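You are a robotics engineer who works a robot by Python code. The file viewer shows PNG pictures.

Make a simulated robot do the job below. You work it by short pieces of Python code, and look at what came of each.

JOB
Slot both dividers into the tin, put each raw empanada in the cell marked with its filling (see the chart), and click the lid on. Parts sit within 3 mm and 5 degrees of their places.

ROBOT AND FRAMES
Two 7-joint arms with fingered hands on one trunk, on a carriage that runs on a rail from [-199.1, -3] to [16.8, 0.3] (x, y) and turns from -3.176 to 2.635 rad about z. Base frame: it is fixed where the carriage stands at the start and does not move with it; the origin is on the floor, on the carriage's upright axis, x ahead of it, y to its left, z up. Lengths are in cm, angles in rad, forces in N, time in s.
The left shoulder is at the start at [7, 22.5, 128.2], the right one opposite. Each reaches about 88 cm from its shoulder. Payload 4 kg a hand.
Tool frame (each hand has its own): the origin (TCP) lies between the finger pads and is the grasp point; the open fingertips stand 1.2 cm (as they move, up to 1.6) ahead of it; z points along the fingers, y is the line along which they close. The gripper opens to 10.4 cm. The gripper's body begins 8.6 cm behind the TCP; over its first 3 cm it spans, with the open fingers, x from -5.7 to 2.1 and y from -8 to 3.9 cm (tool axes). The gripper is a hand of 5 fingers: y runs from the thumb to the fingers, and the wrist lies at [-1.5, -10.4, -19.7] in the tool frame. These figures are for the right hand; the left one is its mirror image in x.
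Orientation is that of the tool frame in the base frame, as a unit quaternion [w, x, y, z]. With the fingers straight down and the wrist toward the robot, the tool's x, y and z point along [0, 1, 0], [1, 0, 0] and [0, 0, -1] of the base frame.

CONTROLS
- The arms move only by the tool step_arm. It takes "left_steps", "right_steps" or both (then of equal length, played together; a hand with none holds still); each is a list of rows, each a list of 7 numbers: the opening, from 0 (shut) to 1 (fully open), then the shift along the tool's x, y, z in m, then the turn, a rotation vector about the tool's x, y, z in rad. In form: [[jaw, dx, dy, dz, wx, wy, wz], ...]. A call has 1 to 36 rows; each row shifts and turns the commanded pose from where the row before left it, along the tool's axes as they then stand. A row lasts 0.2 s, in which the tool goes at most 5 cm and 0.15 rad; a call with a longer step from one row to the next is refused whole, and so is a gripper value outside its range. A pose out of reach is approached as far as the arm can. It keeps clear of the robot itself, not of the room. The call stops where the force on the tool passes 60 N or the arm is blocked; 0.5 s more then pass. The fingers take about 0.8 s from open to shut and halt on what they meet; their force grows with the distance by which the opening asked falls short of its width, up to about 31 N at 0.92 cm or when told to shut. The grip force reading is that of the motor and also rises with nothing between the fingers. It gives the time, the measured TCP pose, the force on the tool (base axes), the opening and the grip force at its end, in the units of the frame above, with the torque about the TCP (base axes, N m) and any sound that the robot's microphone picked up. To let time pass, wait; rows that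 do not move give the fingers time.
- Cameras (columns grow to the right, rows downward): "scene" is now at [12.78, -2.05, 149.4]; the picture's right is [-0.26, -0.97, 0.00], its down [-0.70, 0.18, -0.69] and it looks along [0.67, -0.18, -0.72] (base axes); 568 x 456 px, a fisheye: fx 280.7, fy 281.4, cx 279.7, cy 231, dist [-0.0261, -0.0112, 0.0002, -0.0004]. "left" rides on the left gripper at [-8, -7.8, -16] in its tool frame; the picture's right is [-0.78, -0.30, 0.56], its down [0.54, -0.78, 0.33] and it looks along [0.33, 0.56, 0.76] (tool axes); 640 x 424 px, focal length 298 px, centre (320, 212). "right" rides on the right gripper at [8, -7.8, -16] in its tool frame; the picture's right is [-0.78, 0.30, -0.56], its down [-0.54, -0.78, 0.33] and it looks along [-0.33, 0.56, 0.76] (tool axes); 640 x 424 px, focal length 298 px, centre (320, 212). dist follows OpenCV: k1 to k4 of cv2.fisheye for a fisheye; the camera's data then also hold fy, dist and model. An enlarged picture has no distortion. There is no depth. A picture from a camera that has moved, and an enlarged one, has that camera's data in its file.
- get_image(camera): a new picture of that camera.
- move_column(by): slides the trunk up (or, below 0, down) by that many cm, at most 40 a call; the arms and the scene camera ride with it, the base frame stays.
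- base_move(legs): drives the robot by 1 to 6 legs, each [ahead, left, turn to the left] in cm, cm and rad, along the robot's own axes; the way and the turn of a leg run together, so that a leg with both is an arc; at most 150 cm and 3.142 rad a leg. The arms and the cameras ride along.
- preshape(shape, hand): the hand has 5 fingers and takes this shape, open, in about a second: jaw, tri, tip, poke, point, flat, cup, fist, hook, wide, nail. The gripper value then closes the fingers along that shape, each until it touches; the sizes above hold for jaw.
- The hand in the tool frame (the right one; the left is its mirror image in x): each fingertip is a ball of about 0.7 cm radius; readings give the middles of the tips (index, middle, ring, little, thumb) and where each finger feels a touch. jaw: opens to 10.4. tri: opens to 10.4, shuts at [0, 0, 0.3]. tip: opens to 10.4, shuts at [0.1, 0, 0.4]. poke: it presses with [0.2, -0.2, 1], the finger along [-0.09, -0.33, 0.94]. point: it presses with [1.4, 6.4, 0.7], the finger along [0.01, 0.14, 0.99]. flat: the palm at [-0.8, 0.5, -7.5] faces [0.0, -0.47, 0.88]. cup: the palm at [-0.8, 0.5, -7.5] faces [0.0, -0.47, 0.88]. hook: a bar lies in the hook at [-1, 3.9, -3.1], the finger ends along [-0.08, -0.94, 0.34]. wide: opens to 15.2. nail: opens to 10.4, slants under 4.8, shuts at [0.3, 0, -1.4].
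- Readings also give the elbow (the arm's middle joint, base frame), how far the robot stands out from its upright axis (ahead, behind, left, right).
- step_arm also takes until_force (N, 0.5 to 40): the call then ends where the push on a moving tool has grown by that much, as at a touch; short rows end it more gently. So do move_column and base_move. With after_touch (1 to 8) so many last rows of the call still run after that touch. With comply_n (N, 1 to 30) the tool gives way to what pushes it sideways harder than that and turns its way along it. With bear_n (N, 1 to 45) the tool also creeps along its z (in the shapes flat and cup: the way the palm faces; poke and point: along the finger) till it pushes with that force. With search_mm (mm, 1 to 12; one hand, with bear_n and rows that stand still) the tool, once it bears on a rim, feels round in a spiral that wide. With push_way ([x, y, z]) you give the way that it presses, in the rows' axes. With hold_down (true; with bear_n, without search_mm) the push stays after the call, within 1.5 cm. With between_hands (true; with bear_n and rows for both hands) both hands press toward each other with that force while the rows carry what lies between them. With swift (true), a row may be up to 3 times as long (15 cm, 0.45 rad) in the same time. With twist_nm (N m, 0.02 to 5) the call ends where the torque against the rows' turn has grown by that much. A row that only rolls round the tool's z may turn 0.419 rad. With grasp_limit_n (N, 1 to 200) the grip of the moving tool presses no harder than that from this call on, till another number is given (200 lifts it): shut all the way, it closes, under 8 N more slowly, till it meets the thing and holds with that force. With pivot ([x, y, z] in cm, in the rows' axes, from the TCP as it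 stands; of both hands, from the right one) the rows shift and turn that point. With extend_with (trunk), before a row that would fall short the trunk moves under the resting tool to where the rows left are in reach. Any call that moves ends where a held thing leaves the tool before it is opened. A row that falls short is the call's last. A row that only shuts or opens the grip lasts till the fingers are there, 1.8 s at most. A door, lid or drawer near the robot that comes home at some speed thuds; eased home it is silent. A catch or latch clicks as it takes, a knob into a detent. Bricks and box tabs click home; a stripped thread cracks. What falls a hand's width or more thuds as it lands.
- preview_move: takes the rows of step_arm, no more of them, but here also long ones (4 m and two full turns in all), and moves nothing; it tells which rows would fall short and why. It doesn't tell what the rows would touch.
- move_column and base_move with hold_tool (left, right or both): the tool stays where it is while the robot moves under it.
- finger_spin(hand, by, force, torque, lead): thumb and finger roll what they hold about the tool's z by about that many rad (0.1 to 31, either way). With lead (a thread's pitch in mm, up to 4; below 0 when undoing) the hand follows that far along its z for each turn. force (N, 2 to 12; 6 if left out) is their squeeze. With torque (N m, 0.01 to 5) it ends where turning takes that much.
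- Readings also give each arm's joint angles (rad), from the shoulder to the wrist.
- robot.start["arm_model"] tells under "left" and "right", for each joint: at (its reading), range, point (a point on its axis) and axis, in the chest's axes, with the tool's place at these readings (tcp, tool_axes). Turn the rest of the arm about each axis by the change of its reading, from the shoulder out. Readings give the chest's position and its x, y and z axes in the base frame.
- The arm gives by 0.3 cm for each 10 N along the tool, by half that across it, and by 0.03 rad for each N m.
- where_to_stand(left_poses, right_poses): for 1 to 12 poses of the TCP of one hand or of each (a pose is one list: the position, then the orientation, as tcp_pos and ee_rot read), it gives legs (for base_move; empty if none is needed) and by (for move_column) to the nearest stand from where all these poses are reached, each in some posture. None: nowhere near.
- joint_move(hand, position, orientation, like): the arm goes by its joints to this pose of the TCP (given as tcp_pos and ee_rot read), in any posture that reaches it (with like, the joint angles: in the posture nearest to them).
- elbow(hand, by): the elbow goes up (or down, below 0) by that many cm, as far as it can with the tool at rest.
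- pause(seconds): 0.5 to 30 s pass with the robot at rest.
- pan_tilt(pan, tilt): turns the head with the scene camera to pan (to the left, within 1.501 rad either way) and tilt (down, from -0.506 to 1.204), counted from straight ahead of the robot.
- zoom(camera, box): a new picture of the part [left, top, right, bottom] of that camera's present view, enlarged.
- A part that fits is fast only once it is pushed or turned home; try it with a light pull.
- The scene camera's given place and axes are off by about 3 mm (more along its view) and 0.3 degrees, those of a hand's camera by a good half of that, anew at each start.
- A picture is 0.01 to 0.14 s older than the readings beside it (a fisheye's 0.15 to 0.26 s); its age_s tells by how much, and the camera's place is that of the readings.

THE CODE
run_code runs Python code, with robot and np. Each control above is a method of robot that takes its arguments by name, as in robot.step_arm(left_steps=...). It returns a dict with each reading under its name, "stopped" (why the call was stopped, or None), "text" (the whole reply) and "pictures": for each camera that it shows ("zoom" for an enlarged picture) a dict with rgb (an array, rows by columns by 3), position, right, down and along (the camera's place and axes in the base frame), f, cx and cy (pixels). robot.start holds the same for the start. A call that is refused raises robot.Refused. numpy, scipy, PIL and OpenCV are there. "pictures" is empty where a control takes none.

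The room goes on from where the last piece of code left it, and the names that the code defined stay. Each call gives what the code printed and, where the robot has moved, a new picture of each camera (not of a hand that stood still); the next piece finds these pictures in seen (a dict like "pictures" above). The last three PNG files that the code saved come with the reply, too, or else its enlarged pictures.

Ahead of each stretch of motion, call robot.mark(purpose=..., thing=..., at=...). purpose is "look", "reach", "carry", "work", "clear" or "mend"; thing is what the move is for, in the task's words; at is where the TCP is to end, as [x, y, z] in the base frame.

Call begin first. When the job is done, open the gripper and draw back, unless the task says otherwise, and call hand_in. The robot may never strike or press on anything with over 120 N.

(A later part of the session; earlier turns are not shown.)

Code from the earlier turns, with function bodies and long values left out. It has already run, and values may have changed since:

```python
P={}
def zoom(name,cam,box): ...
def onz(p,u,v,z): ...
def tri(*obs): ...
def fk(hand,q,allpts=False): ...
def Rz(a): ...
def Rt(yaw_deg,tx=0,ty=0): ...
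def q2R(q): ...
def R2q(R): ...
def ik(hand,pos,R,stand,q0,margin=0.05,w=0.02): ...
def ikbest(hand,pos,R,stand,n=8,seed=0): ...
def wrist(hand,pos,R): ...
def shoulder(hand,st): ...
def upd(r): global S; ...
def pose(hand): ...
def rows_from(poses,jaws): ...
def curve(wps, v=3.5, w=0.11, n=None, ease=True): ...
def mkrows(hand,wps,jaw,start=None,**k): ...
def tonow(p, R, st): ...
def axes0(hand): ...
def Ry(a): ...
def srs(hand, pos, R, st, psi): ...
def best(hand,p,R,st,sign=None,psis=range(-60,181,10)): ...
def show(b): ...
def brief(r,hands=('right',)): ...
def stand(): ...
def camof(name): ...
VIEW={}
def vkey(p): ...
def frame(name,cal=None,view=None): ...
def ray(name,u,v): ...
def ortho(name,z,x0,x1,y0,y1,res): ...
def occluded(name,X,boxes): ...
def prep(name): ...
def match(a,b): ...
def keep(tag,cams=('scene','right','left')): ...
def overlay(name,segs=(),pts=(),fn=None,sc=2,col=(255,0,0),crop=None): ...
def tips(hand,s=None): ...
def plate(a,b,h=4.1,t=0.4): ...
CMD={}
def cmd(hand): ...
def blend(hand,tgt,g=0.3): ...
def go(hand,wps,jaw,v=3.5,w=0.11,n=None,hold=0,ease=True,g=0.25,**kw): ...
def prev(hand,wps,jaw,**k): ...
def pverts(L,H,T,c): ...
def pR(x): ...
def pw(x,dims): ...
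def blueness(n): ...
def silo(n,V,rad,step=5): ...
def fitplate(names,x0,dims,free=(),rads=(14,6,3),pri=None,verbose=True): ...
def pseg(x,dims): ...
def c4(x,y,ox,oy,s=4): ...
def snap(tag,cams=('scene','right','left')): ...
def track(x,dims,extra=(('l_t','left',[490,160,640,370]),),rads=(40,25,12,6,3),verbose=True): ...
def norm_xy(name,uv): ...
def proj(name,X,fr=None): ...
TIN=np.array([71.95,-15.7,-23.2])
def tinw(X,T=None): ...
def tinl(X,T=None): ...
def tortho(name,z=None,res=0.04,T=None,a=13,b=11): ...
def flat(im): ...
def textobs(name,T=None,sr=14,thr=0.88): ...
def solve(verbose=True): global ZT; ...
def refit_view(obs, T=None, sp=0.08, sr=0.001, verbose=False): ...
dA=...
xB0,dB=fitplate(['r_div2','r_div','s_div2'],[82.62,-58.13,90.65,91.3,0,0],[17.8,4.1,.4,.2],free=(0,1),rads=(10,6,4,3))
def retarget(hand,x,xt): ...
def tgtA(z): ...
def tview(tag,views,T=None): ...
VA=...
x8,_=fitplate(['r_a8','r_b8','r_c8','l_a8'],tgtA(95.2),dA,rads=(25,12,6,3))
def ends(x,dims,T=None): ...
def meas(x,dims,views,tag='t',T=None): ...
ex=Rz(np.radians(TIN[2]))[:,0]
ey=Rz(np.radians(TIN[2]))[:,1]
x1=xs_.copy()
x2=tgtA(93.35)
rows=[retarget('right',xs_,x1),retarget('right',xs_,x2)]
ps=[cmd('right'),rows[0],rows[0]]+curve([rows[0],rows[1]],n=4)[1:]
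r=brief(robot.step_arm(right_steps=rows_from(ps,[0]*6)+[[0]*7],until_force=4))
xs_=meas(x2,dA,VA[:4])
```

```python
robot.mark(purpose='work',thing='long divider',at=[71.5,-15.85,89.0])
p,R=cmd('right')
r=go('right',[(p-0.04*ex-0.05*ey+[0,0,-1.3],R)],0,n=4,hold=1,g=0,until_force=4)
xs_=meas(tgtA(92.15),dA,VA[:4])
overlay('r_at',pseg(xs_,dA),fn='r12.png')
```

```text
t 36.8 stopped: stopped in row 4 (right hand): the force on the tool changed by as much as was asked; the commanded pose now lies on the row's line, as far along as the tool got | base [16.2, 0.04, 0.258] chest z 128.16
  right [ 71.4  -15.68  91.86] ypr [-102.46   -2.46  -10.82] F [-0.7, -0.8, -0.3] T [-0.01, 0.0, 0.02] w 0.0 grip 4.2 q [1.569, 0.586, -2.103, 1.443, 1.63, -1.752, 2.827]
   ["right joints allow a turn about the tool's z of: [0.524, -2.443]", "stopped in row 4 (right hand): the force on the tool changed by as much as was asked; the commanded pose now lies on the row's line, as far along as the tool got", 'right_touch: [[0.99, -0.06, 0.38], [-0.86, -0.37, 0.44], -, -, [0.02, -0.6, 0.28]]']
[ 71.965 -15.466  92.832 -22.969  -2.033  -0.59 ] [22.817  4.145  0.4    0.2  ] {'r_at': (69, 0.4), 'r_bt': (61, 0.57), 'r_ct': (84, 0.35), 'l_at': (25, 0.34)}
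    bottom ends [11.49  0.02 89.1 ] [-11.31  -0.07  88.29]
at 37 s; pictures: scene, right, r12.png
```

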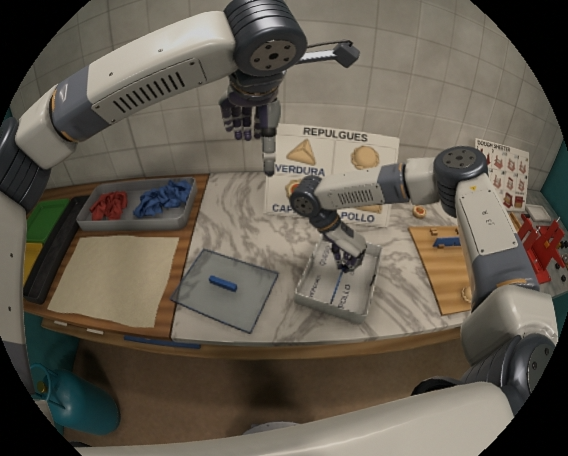

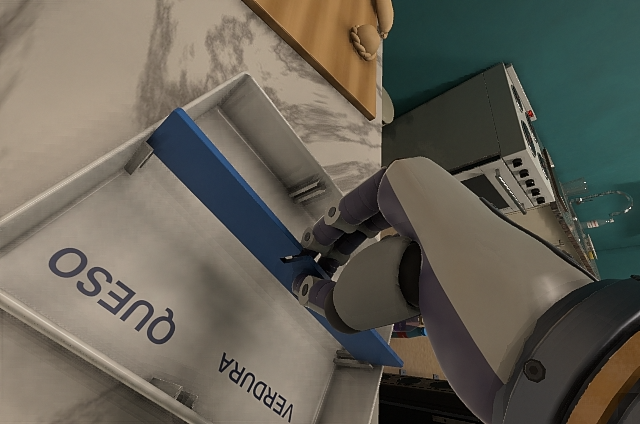

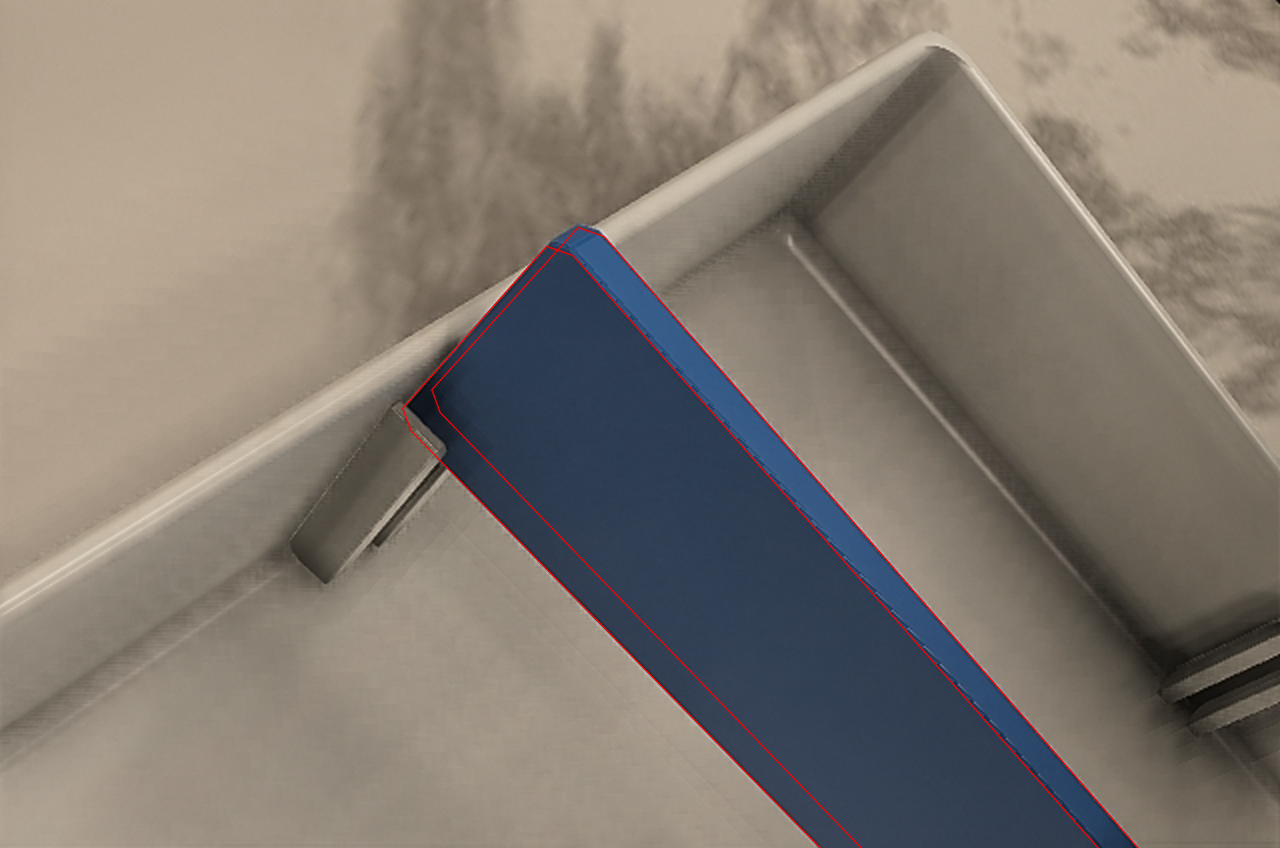

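```python
CMD['right']=(np.array([71.45,-15.75,91.9]),pose('right')[1])
x3=tgtA(92.35);x3[:3]+=0.0*ex;x3[4]=0.3;x3[5]=-0.3
x4=x3.copy();x4[2]=91.5
r=go('right',[retarget('right',xs_,x3),retarget('right',xs_,x4)],0,n=6,hold=2,g=0,until_force=5)
xs_=meas(np.r_[x4[:2],pose('right')[0][2]+0.95,x4[3:]],dA,VA[:4])
overlay('r_at',pseg(xs_,dA),fn='r13.png')
```

```text
t 38.5 stopped: None | base [16.2, 0.04, 0.258] chest z 128.16
  right [ 71.38 -15.78  90.49] ypr [-102.74   -1.83  -13.2 ] F [0.2, -0.8, 0.6] T [0.0, 0.0, 0.01] w 0.0 grip 4.4 q [1.534, 0.579, -2.096, 1.393, 1.641, -1.74, 2.779]
   ["right joints allow a turn about the tool's z of: [0.349, -2.269]", 'left_mean force: [-0.34, -0.1, 0.69]', 'right_mean force: [0.15, 0.5, -0.33]', 'right_touch: [[1.02, -0.01, 0.4], [-0.76, -0.45, 0.41], -, -, [-0.03, -0.59, 0.31]]']
[ 71.971 -15.6    91.407 -22.953  -1.2     1.182] [22.817  4.145  0.4    0.2  ] {'r_at': (65, 0.38), 'r_bt': (51, 0.51), 'r_ct': (84, 0.55), 'l_at': (26, 0.27)}
    bottom ends [11.49  0.04 87.5 ] [-11.32  -0.06  87.03]
at 39 s; pictures: scene, right, r13.png
```

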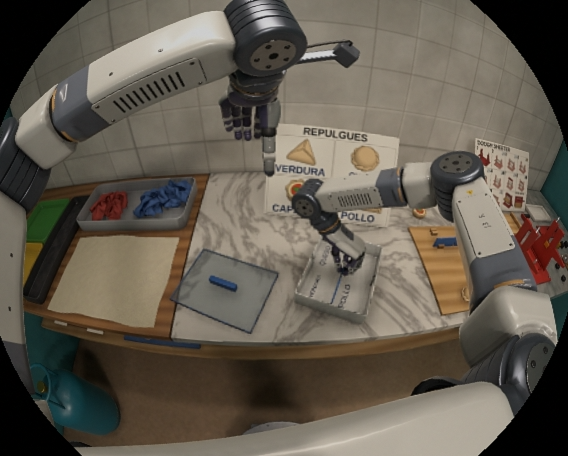

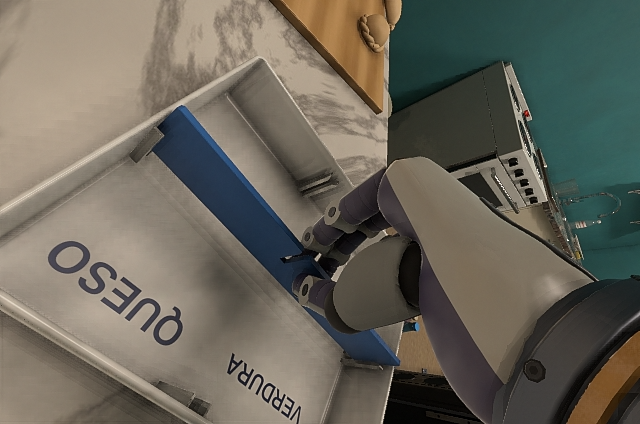

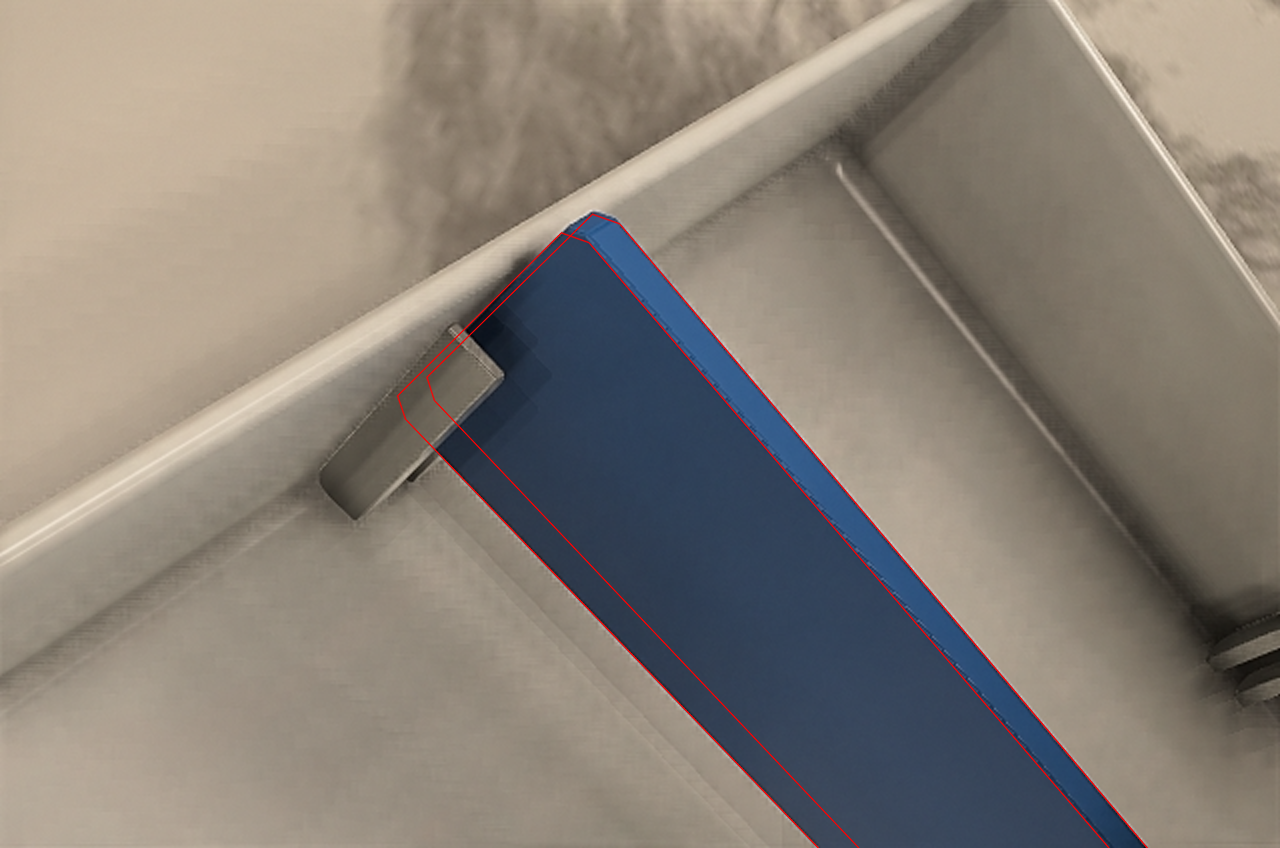

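```python
x3=tgtA(90.6);x3[:3]+=-0.04*ex;x3[4]=0.2;x3[5]=0.6
x4=x3.copy();x4[2]=89.4
r=go('right',[retarget('right',xs_,x3),retarget('right',xs_,x4)],0,n=8,hold=2,g=0,until_force=7,grasp_limit_n=7)
xs_=meas(np.r_[x4[:2],max(89.9,pose('right')[0][2]+0.95),x4[3:]],dA,VA[:4])
overlay('r_ct',pseg(xs_,dA),fn='r14.png')
```

```text
t 40.9 stopped: stopped in row 9 (right hand): the force on the tool changed by as much as was asked; the commanded pose now lies on the row's line, as far along as the tool got | base [16.2, 0.04, 0.258] chest z 128.15
  right [ 71.42 -15.78  89.  ] ypr [-102.82   -2.11  -14.57] F [-2.1, -0.8, 1.8] T [-0.02, 0.03, -0.04] w 0.0 grip 6.8 q [1.496, 0.557, -2.091, 1.337, 1.641, -1.735, 2.747]
   ["right joints allow a turn about the tool's z of: [0.698, -2.269]", "stopped in row 9 (right hand): the force on the tool changed by as much as was asked; the commanded pose now lies on the row's line, as far along as the tool got", 'right_touch: [[1.03, -0.09, 0.43], [-0.83, -0.41, 0.35], -, -, [-0.05, -0.62, 0.27]]']
[ 72.006 -15.439  89.946 -21.721  -1.734  -0.922] [22.817  4.145  0.4    0.2  ] {'r_at': (53, 0.54), 'r_bt': (43, 1.15), 'r_ct': (71, 0.45), 'l_at': (26, 1.79)}
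    bottom ends [11.5   0.29 86.15] [-11.3   -0.3   85.46]
at 41 s; pictures: scene, right, r14.png
```

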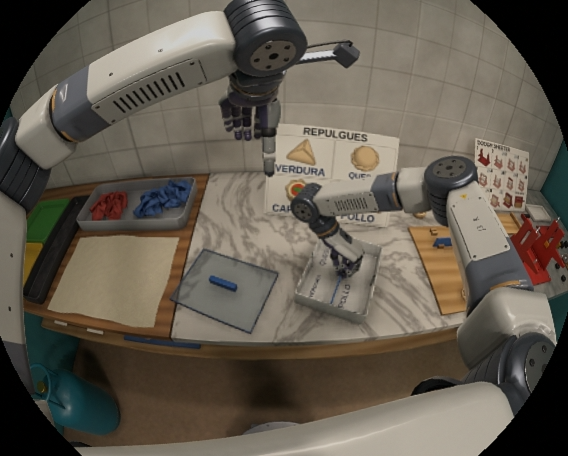

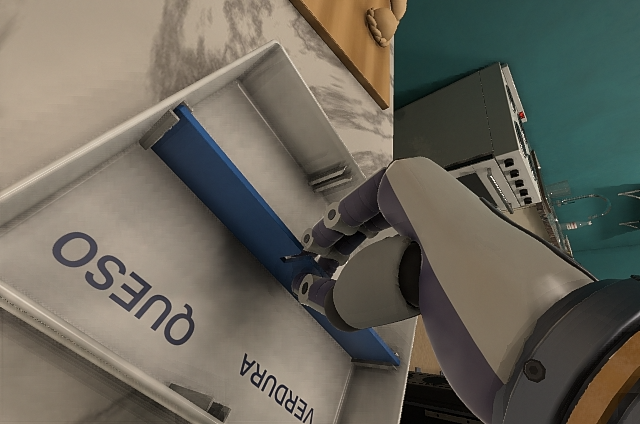

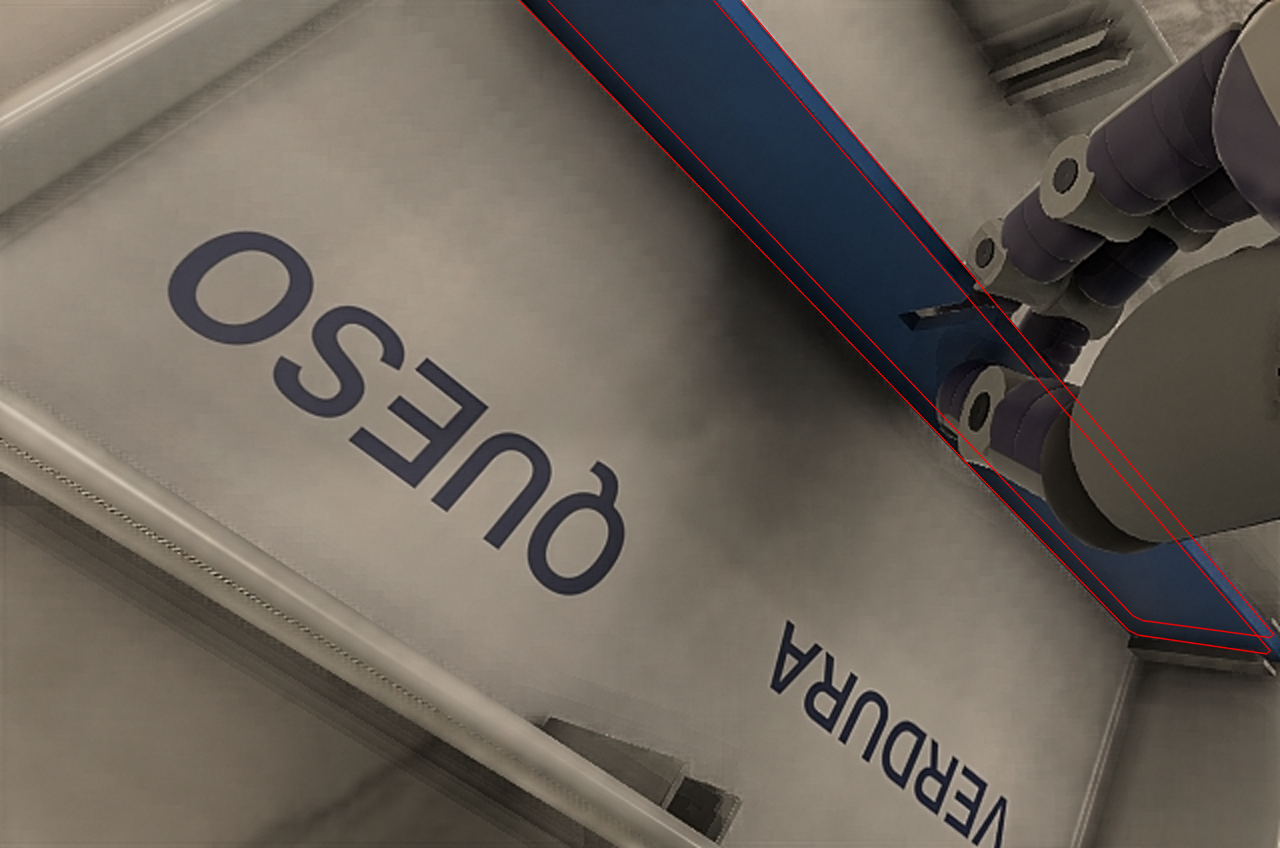

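```python
xi=tgtA(89.91)
def tinwire(T=None):
    a,b=11.47,8.97;o=np.array([-0.02,0.18,0])
    return [tinw(np.array([(a,b,z),(a,-b,z),(-a,-b,z),(-a,b,z),(a,b,z)])+o,T) for z in (90.55,)]
tview('15',(('r_a','right',[120,80,260,200]),('r_b','right',[310,290,430,390]),('r_c','right',[0,160,330,424]),('s_a','scene',[288,226,388,326])))
overlay('r_a15',pseg(xi,dA),fn='r15a.png');overlay('r_b15',pseg(xi,dA),fn='r15b.png');overlay('s_a15',pseg(xi,dA)+tinwire(),fn='s15.png')
```

```text
r_a15 {'r_a15': 0, 'r_b15': 0, 'r_c15': 8} [-0.006  0.03   0.12 ] [-0.025  0.004  0.032] 0.44
s_a15 {'s_a15': 13} [ 0.009 -0.008  0.065] [0.    0.013 0.02 ] 0.33
at 41 s; pictures: r15a.png, r15b.png, s15.png
```

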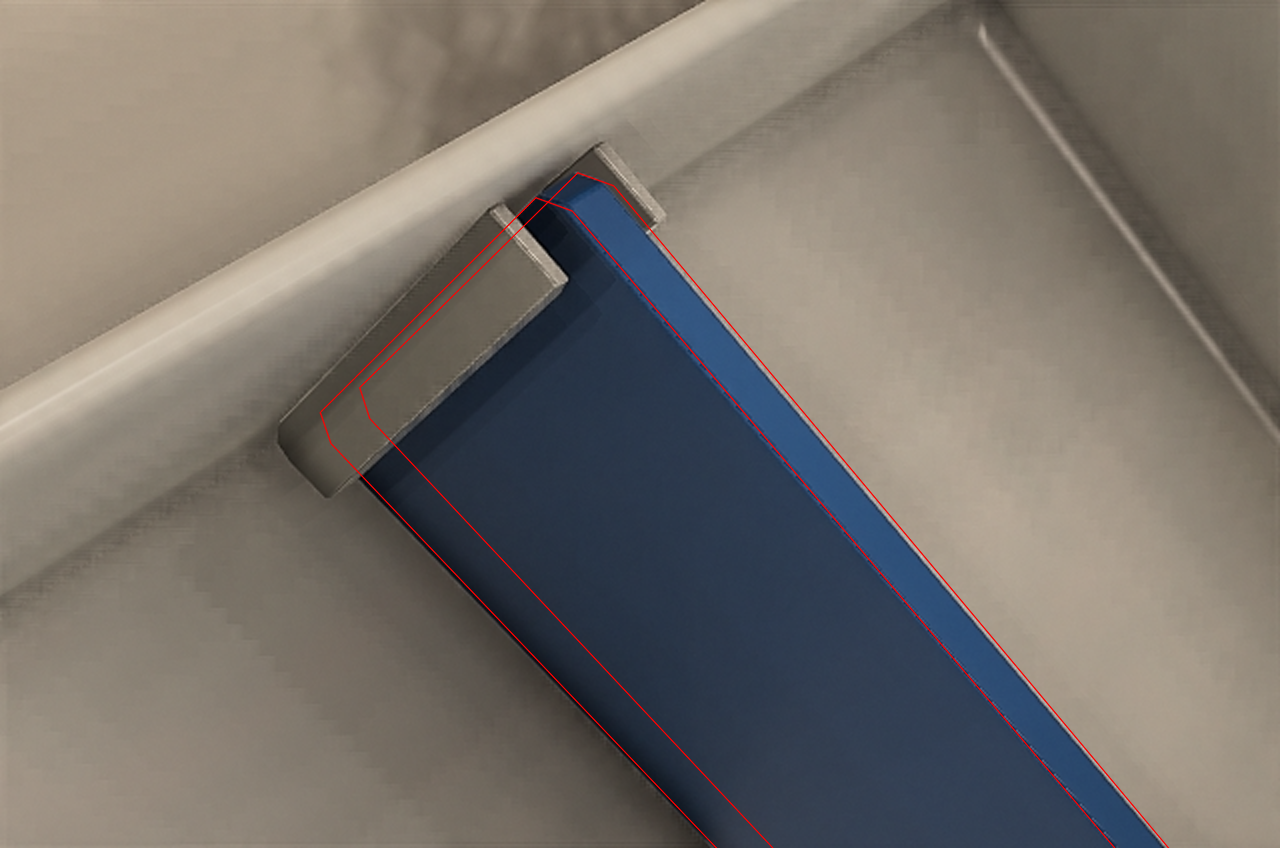

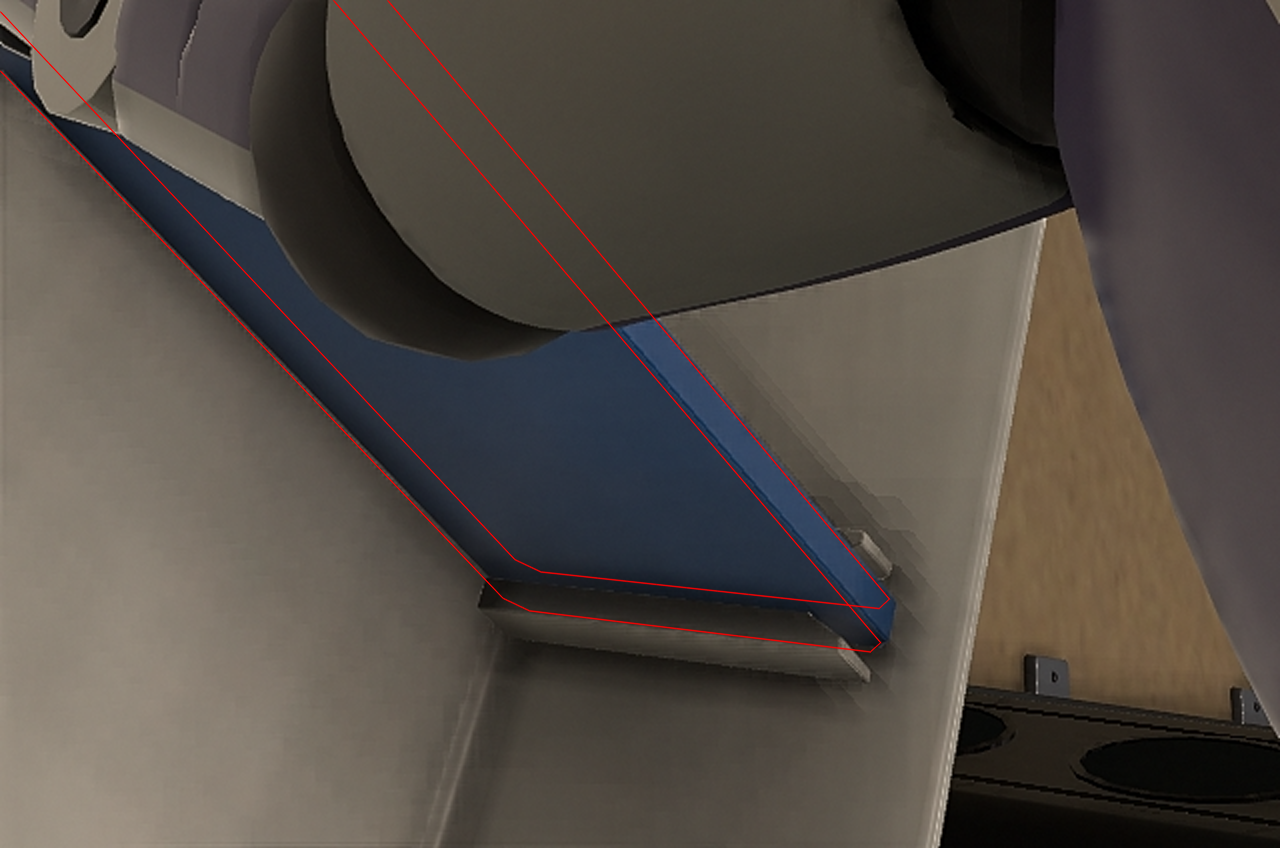

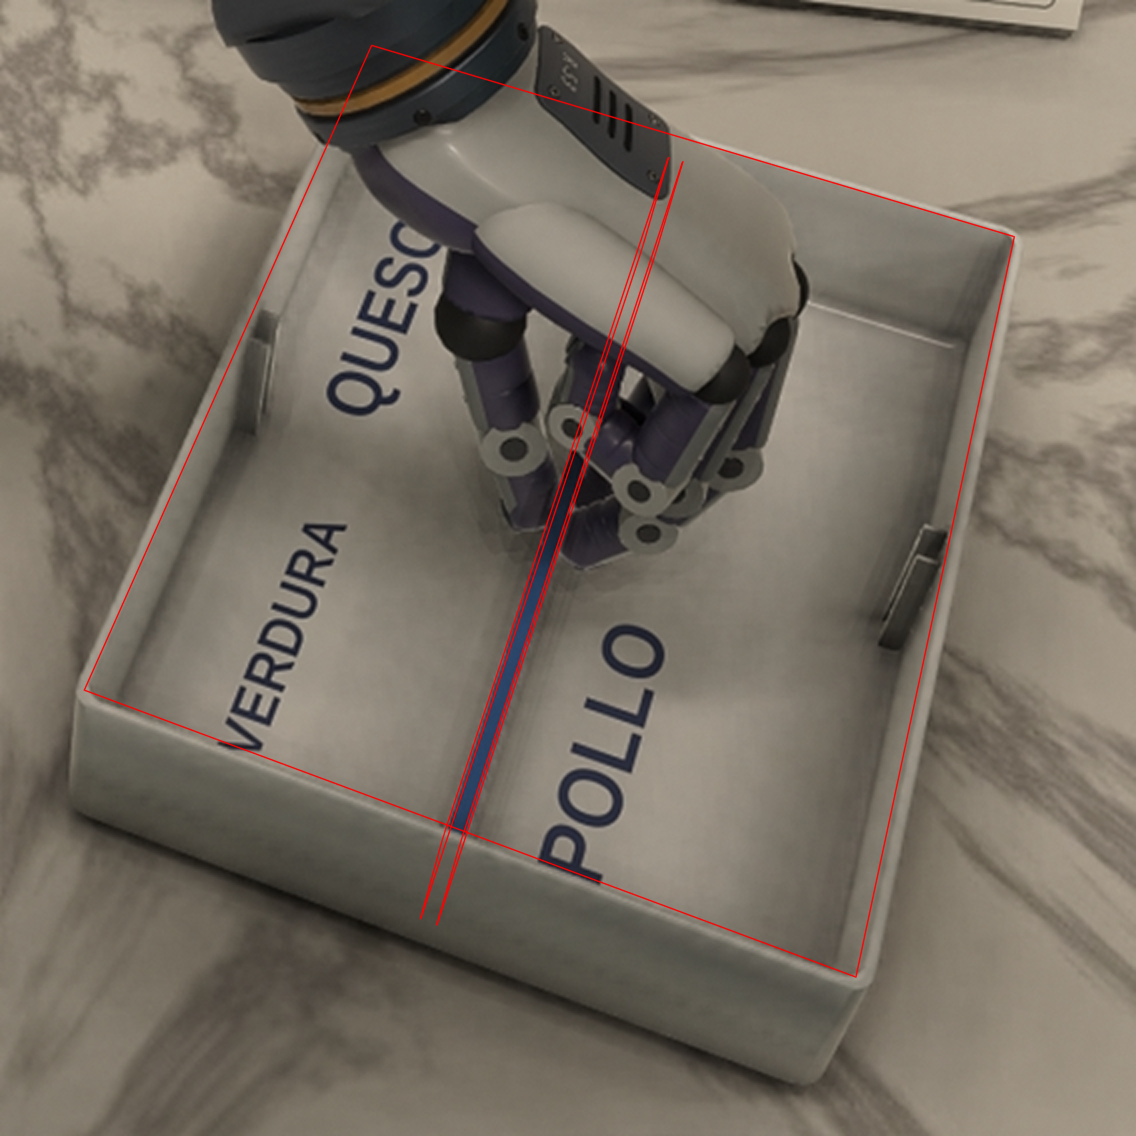

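```python
print('right cam only:',fitplate(['r_a8','r_b8','r_c8'],x8,dA,rads=(6,3),verbose=False)[0],x8)
RB=Rt(11.5,0,-12)
dBx=pR(xB0)[:,0]
pB=xB0[:3]+2.35*dBx+0.25*np.array([1,0,0])+[0,0,-1.2];print(pB)
p,R=pose('right');CMD['right']=None
W=[(p+[0,0,3.2],R),(p+[0.6,-1.5,7],R),((78,-37,98),Rt(-45,0,-13)),(pB+[0,0,7.0],RB),(pB+[0,0,4.2],RB)]
rows=[[0.3,0,0,0,0,0,0]]+mkrows('right',W,(0.3,0.42),v=3.2,w=0.12)
print(len(rows),robot.preview_move(right_steps=rows+[[.42,0,0,0.045,0,0,0]])['text'].split('\n')[0])
```

```text
right cam only: [ 72.093 -15.614  95.126 -26.894   3.1     1.817] [ 72.092 -15.611  95.129 -26.874   3.075   1.821]
[ 82.928 -55.731  89.289]
23 every row is in reach
at 41 s; pictures: scene
```

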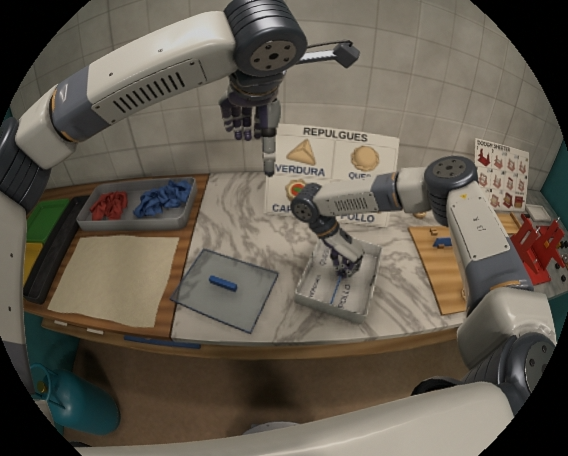

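```python
robot.mark(purpose='clear',thing='long divider',at=list(map(float,p+[0,0,3.2])))
r=brief(robot.step_arm(right_steps=rows[:4]))
robot.mark(purpose='reach',thing='short divider',at=list(map(float,pB)))
r=brief(robot.step_arm(right_steps=rows[4:]));CMD['right']=blend('right',W[-1],0.4)
print(r['right_fingertips'])
zoom('r_B16','right',[100,140,420,380]);zoom('s_16','scene',[288,226,388,326])
xB1,_=fitplate(['r_B16','r_div2','s_div2'],xB0,dB,rads=(10,6,3))
overlay('r_B16',pseg(xB0,dB),[list(t)+[.7] for t in tips('right')],fn='r16.png');overlay('s_16',pseg(xi,dA)+tinwire(),fn='s16.png')
```

```text
t 43.0 stopped: None | base [16.2, 0.04, 0.258] chest z 128.16
  right [ 71.82 -16.67  95.32] ypr [-102.61   -1.97  -14.59] F [0.2, 0.5, 0.6] T [-0.03, 0.01, 0.02] w 3.25 grip 0.2 q [1.606, 0.632, -2.053, 1.436, 1.663, -1.84, 2.747]
   ["right joints allow a turn about the tool's z of: [0.524, -5.411]"]
t 47.3 stopped: None | base [16.2, 0.04, 0.258] chest z 128.38
  right [ 82.96 -55.62  93.39] ypr [ 11.69  -0.14 -12.17] F [0.6, 0.6, -0.1] T [0.0, 0.01, 0.02] w 4.17 grip 0.1 q [1.52, 1.422, -2.053, 1.115, 1.874, -0.421, -0.422]
   ["right joints allow a turn about the tool's z of: [0.0, 0.0]"]
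[[0.92, 2.83, 0.38], [-0.79, 2.8, 0.37], [-2.49, -0.69, -5.48], [-3.59, -0.73, -6.22], [-0.11, -2.92, 0.29]]
r_B16 (424, 640, 3) 525.8 426.0 127.2
s_16 (568, 568, 3) 1427.2 -42.2 30.5
[ 82.75  -58.121  90.462  91.702   0.177  -0.62 ] [17.81  4.16  0.4   0.2 ] {'r_B16': (52, 0.58), 'r_div2': (133, 0.22), 's_div2': (107, 0.34)}
at 47 s; pictures: scene, right, r16.png, s16.png
```

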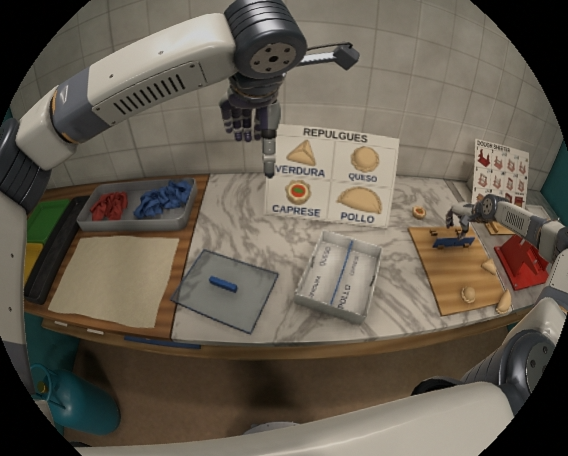

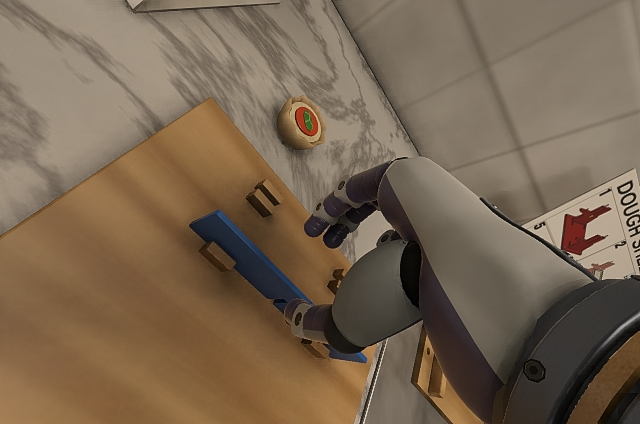

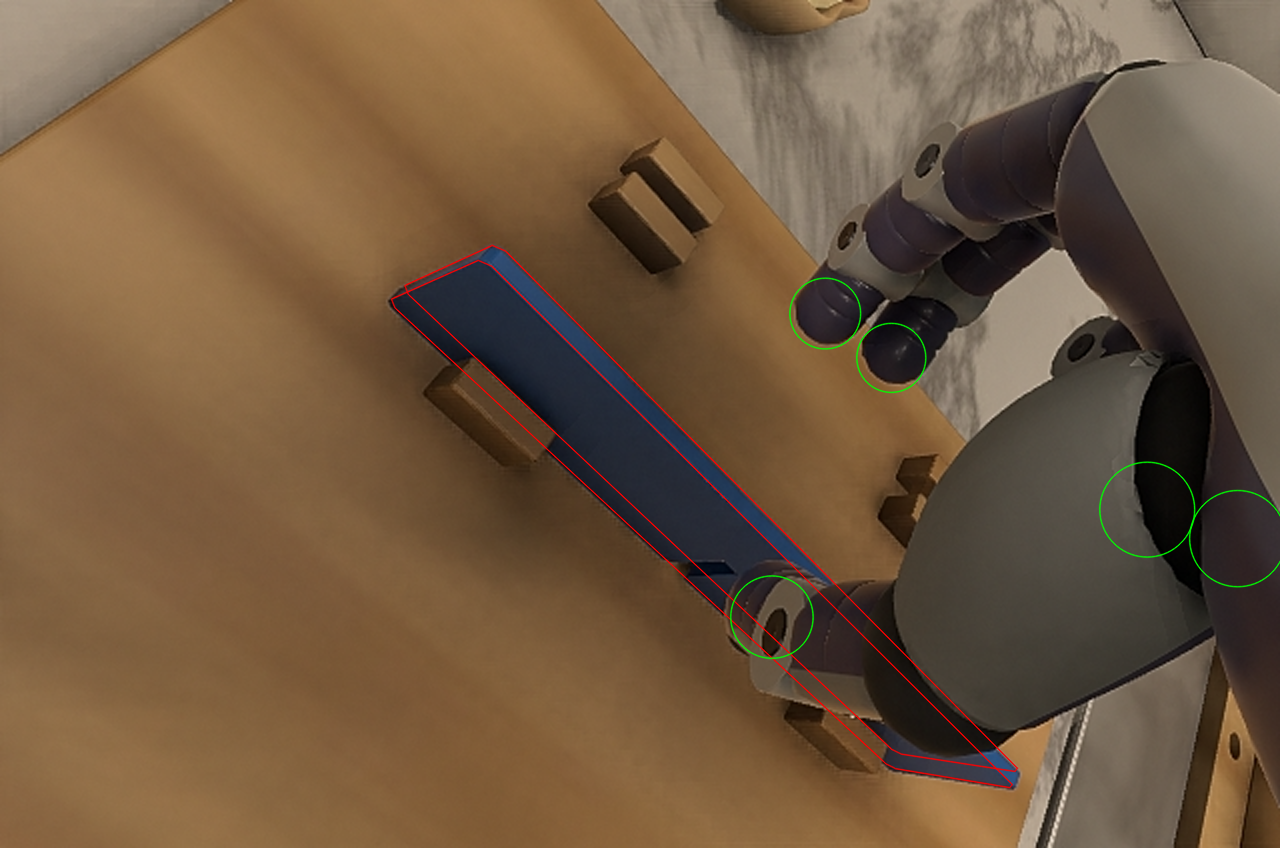

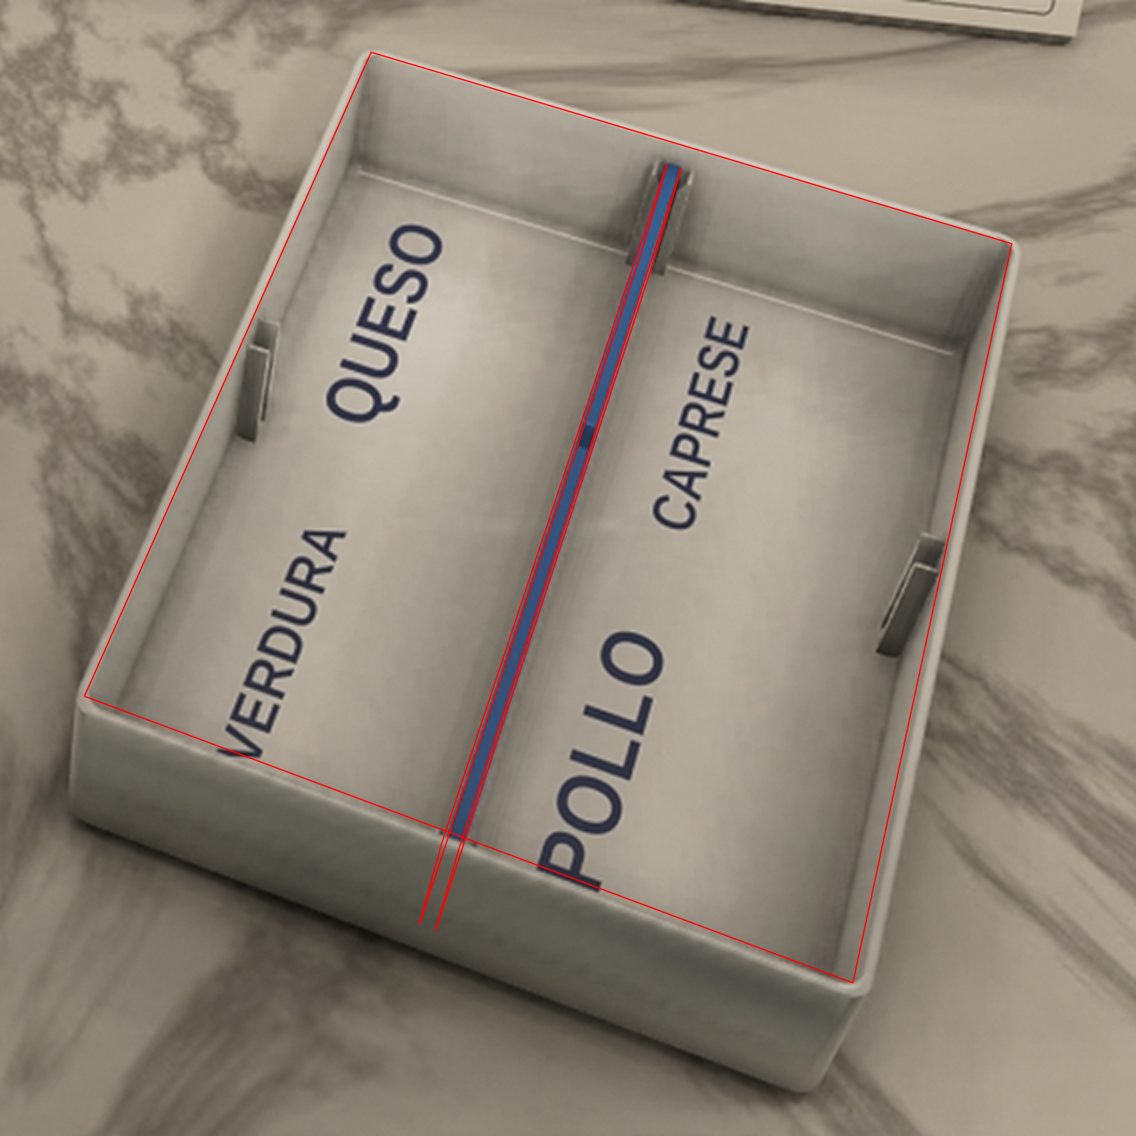

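```python
keep('16',('scene','right'));zoom('r_cap16','right',[255,85,345,160]);zoom('s_emp16','scene',[445,245,530,330])
r=go('right',[(pB,RB)],(0.42,0.36),v=1.5,until_force=6)
if not r['stopped']:
    r=brief(robot.step_arm(right_steps=[[0,0,0,0,0,0,0]]*2,grasp_limit_n=4.5))
print(r['right_fingertips'])
zoom('r_B17','right',[100,140,420,380])
xB1,_=fitplate(['r_B17'],xB0,dB,rads=(14,8,3))
overlay('r_B17',pseg(xB1,dB),fn='r17.png')
```

```text
r_cap16 (424, 640, 3) 1682.6 433.1 718.0
s_emp16 (568, 568, 3) 750.9 -509.1 49.9
t 49.5 stopped: None | base [16.2, 0.04, 0.258] chest z 128.37
  right [ 83.08 -55.7   89.21] ypr [ 11.67   0.02 -12.16] F [-0.7, -0.2, -0.1] T [0.01, -0.01, 0.0] w 3.75 grip 0.0 q [1.356, 1.358, -2.012, 1.031, 2.068, -0.328, -0.565]
   ["right joints allow a turn about the tool's z of: [0.0, 0.0]"]
t 51.5 stopped: None | base [16.2, 0.04, 0.258] chest z 128.37
  right [ 83.08 -55.71  89.22] ypr [ 11.53  -0.18 -12.01] F [0.0, 0.7, 0.6] T [0.0, 0.02, -0.04] w 0.11 grip 4.5 q [1.356, 1.358, -2.012, 1.031, 2.066, -0.328, -0.564]
   ["right joints allow a turn about the tool's z of: [0.0, 0.0]", 'left_mean force: [-0.08, -0.06, 0.11]', 'right_mean force: [0.0, -0.27, 0.28]', 'right_touch: [[1.01, 0.05, 0.44], -, -, -, [-0.07, -0.54, 0.29]]']
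[[0.84, 0.51, 0.58], [-0.85, 0.47, 0.14], [-2.4, -0.7, -5.89], [-3.7, -0.77, -6.4], [-0.05, -1.13, 0.3]]
r_B17 (424, 640, 3) 525.8 426.0 127.2
[ 83.104 -58.06   90.447  92.064   0.321   3.89 ] [17.81  4.16  0.4   0.2 ] {'r_B17': (99, 0.46)}
at 51 s; pictures: scene, right, r17.png
```

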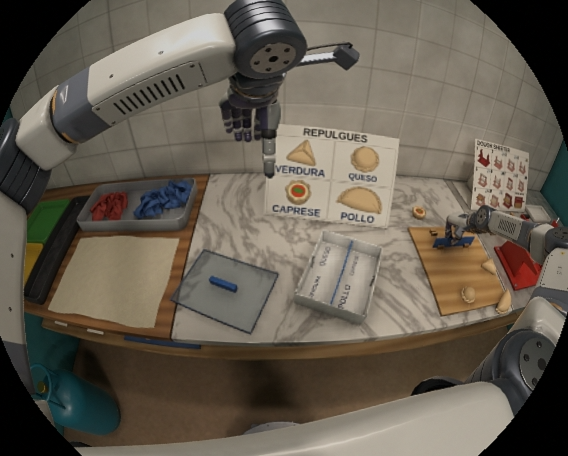

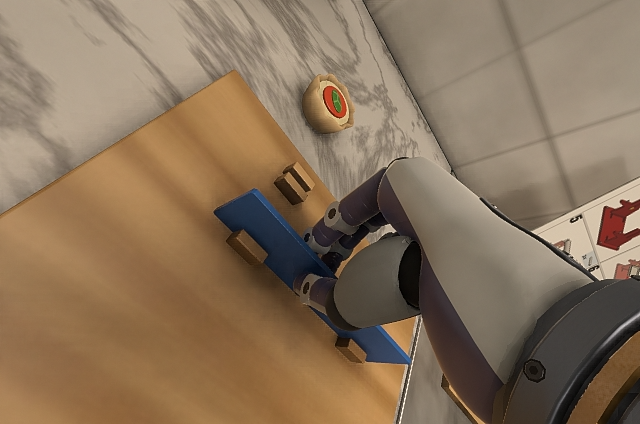

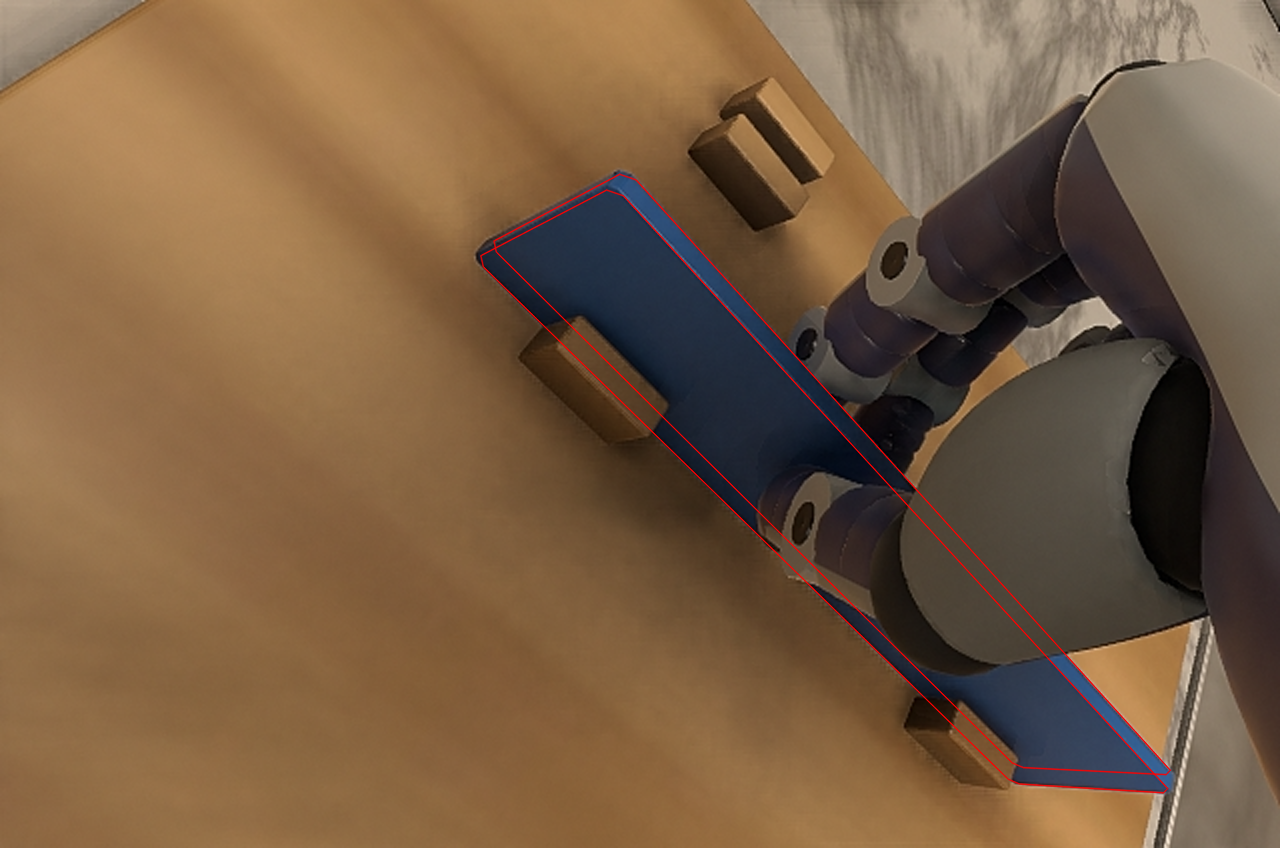

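```python
robot.mark(purpose='mend',thing='short divider',at=list(map(float,pB)))
RB=Rt(2.5,0,-12)
p,R=cmd('right')
r=go('right',[(p,RB)],0,n=2,hold=2)
print(r['right_fingertips'])
zoom('r_B18','right',[100,140,420,380])
xB1,_=fitplate(['r_B18'],xB1,dB,rads=(14,8,3))
overlay('r_B18',pseg(xB1,dB),fn='r18.png')
```

```text
t 52.4 stopped: None | base [16.2, 0.04, 0.258] chest z 128.37
  right [ 83.16 -55.58  89.16] ypr [  2.47  -0.23 -11.86] F [-0.1, 0.0, -0.5] T [0.03, -0.02, 0.0] w 0.11 grip 4.7 q [1.499, 1.344, -2.194, 1.089, 1.658, -0.298, 0.01]
   ["right joints allow a turn about the tool's z of: [0.0, 0.0]", 'left_mean force: [0.14, 0.08, -0.14]', 'right_mean force: [0.44, -0.13, 0.11]', 'right_touch: [[0.96, -0.1, 0.4], [-0.93, -0.07, 0.18], -, -, [-0.06, -0.52, 0.32]]']
[[0.9, 0.45, 0.36], [-0.85, 0.47, 0.14], [-2.48, -0.51, -6.29], [-3.6, -0.73, -6.84], [-0.1, -1.03, 0.31]]
r_B18 (424, 640, 3) 525.8 426.0 127.2
[ 83.071 -58.069  90.23   91.611   0.9     5.269] [17.81  4.16  0.4   0.2 ] {'r_B18': (79, 0.69)}
at 52 s; pictures: scene, right, r18.png
```

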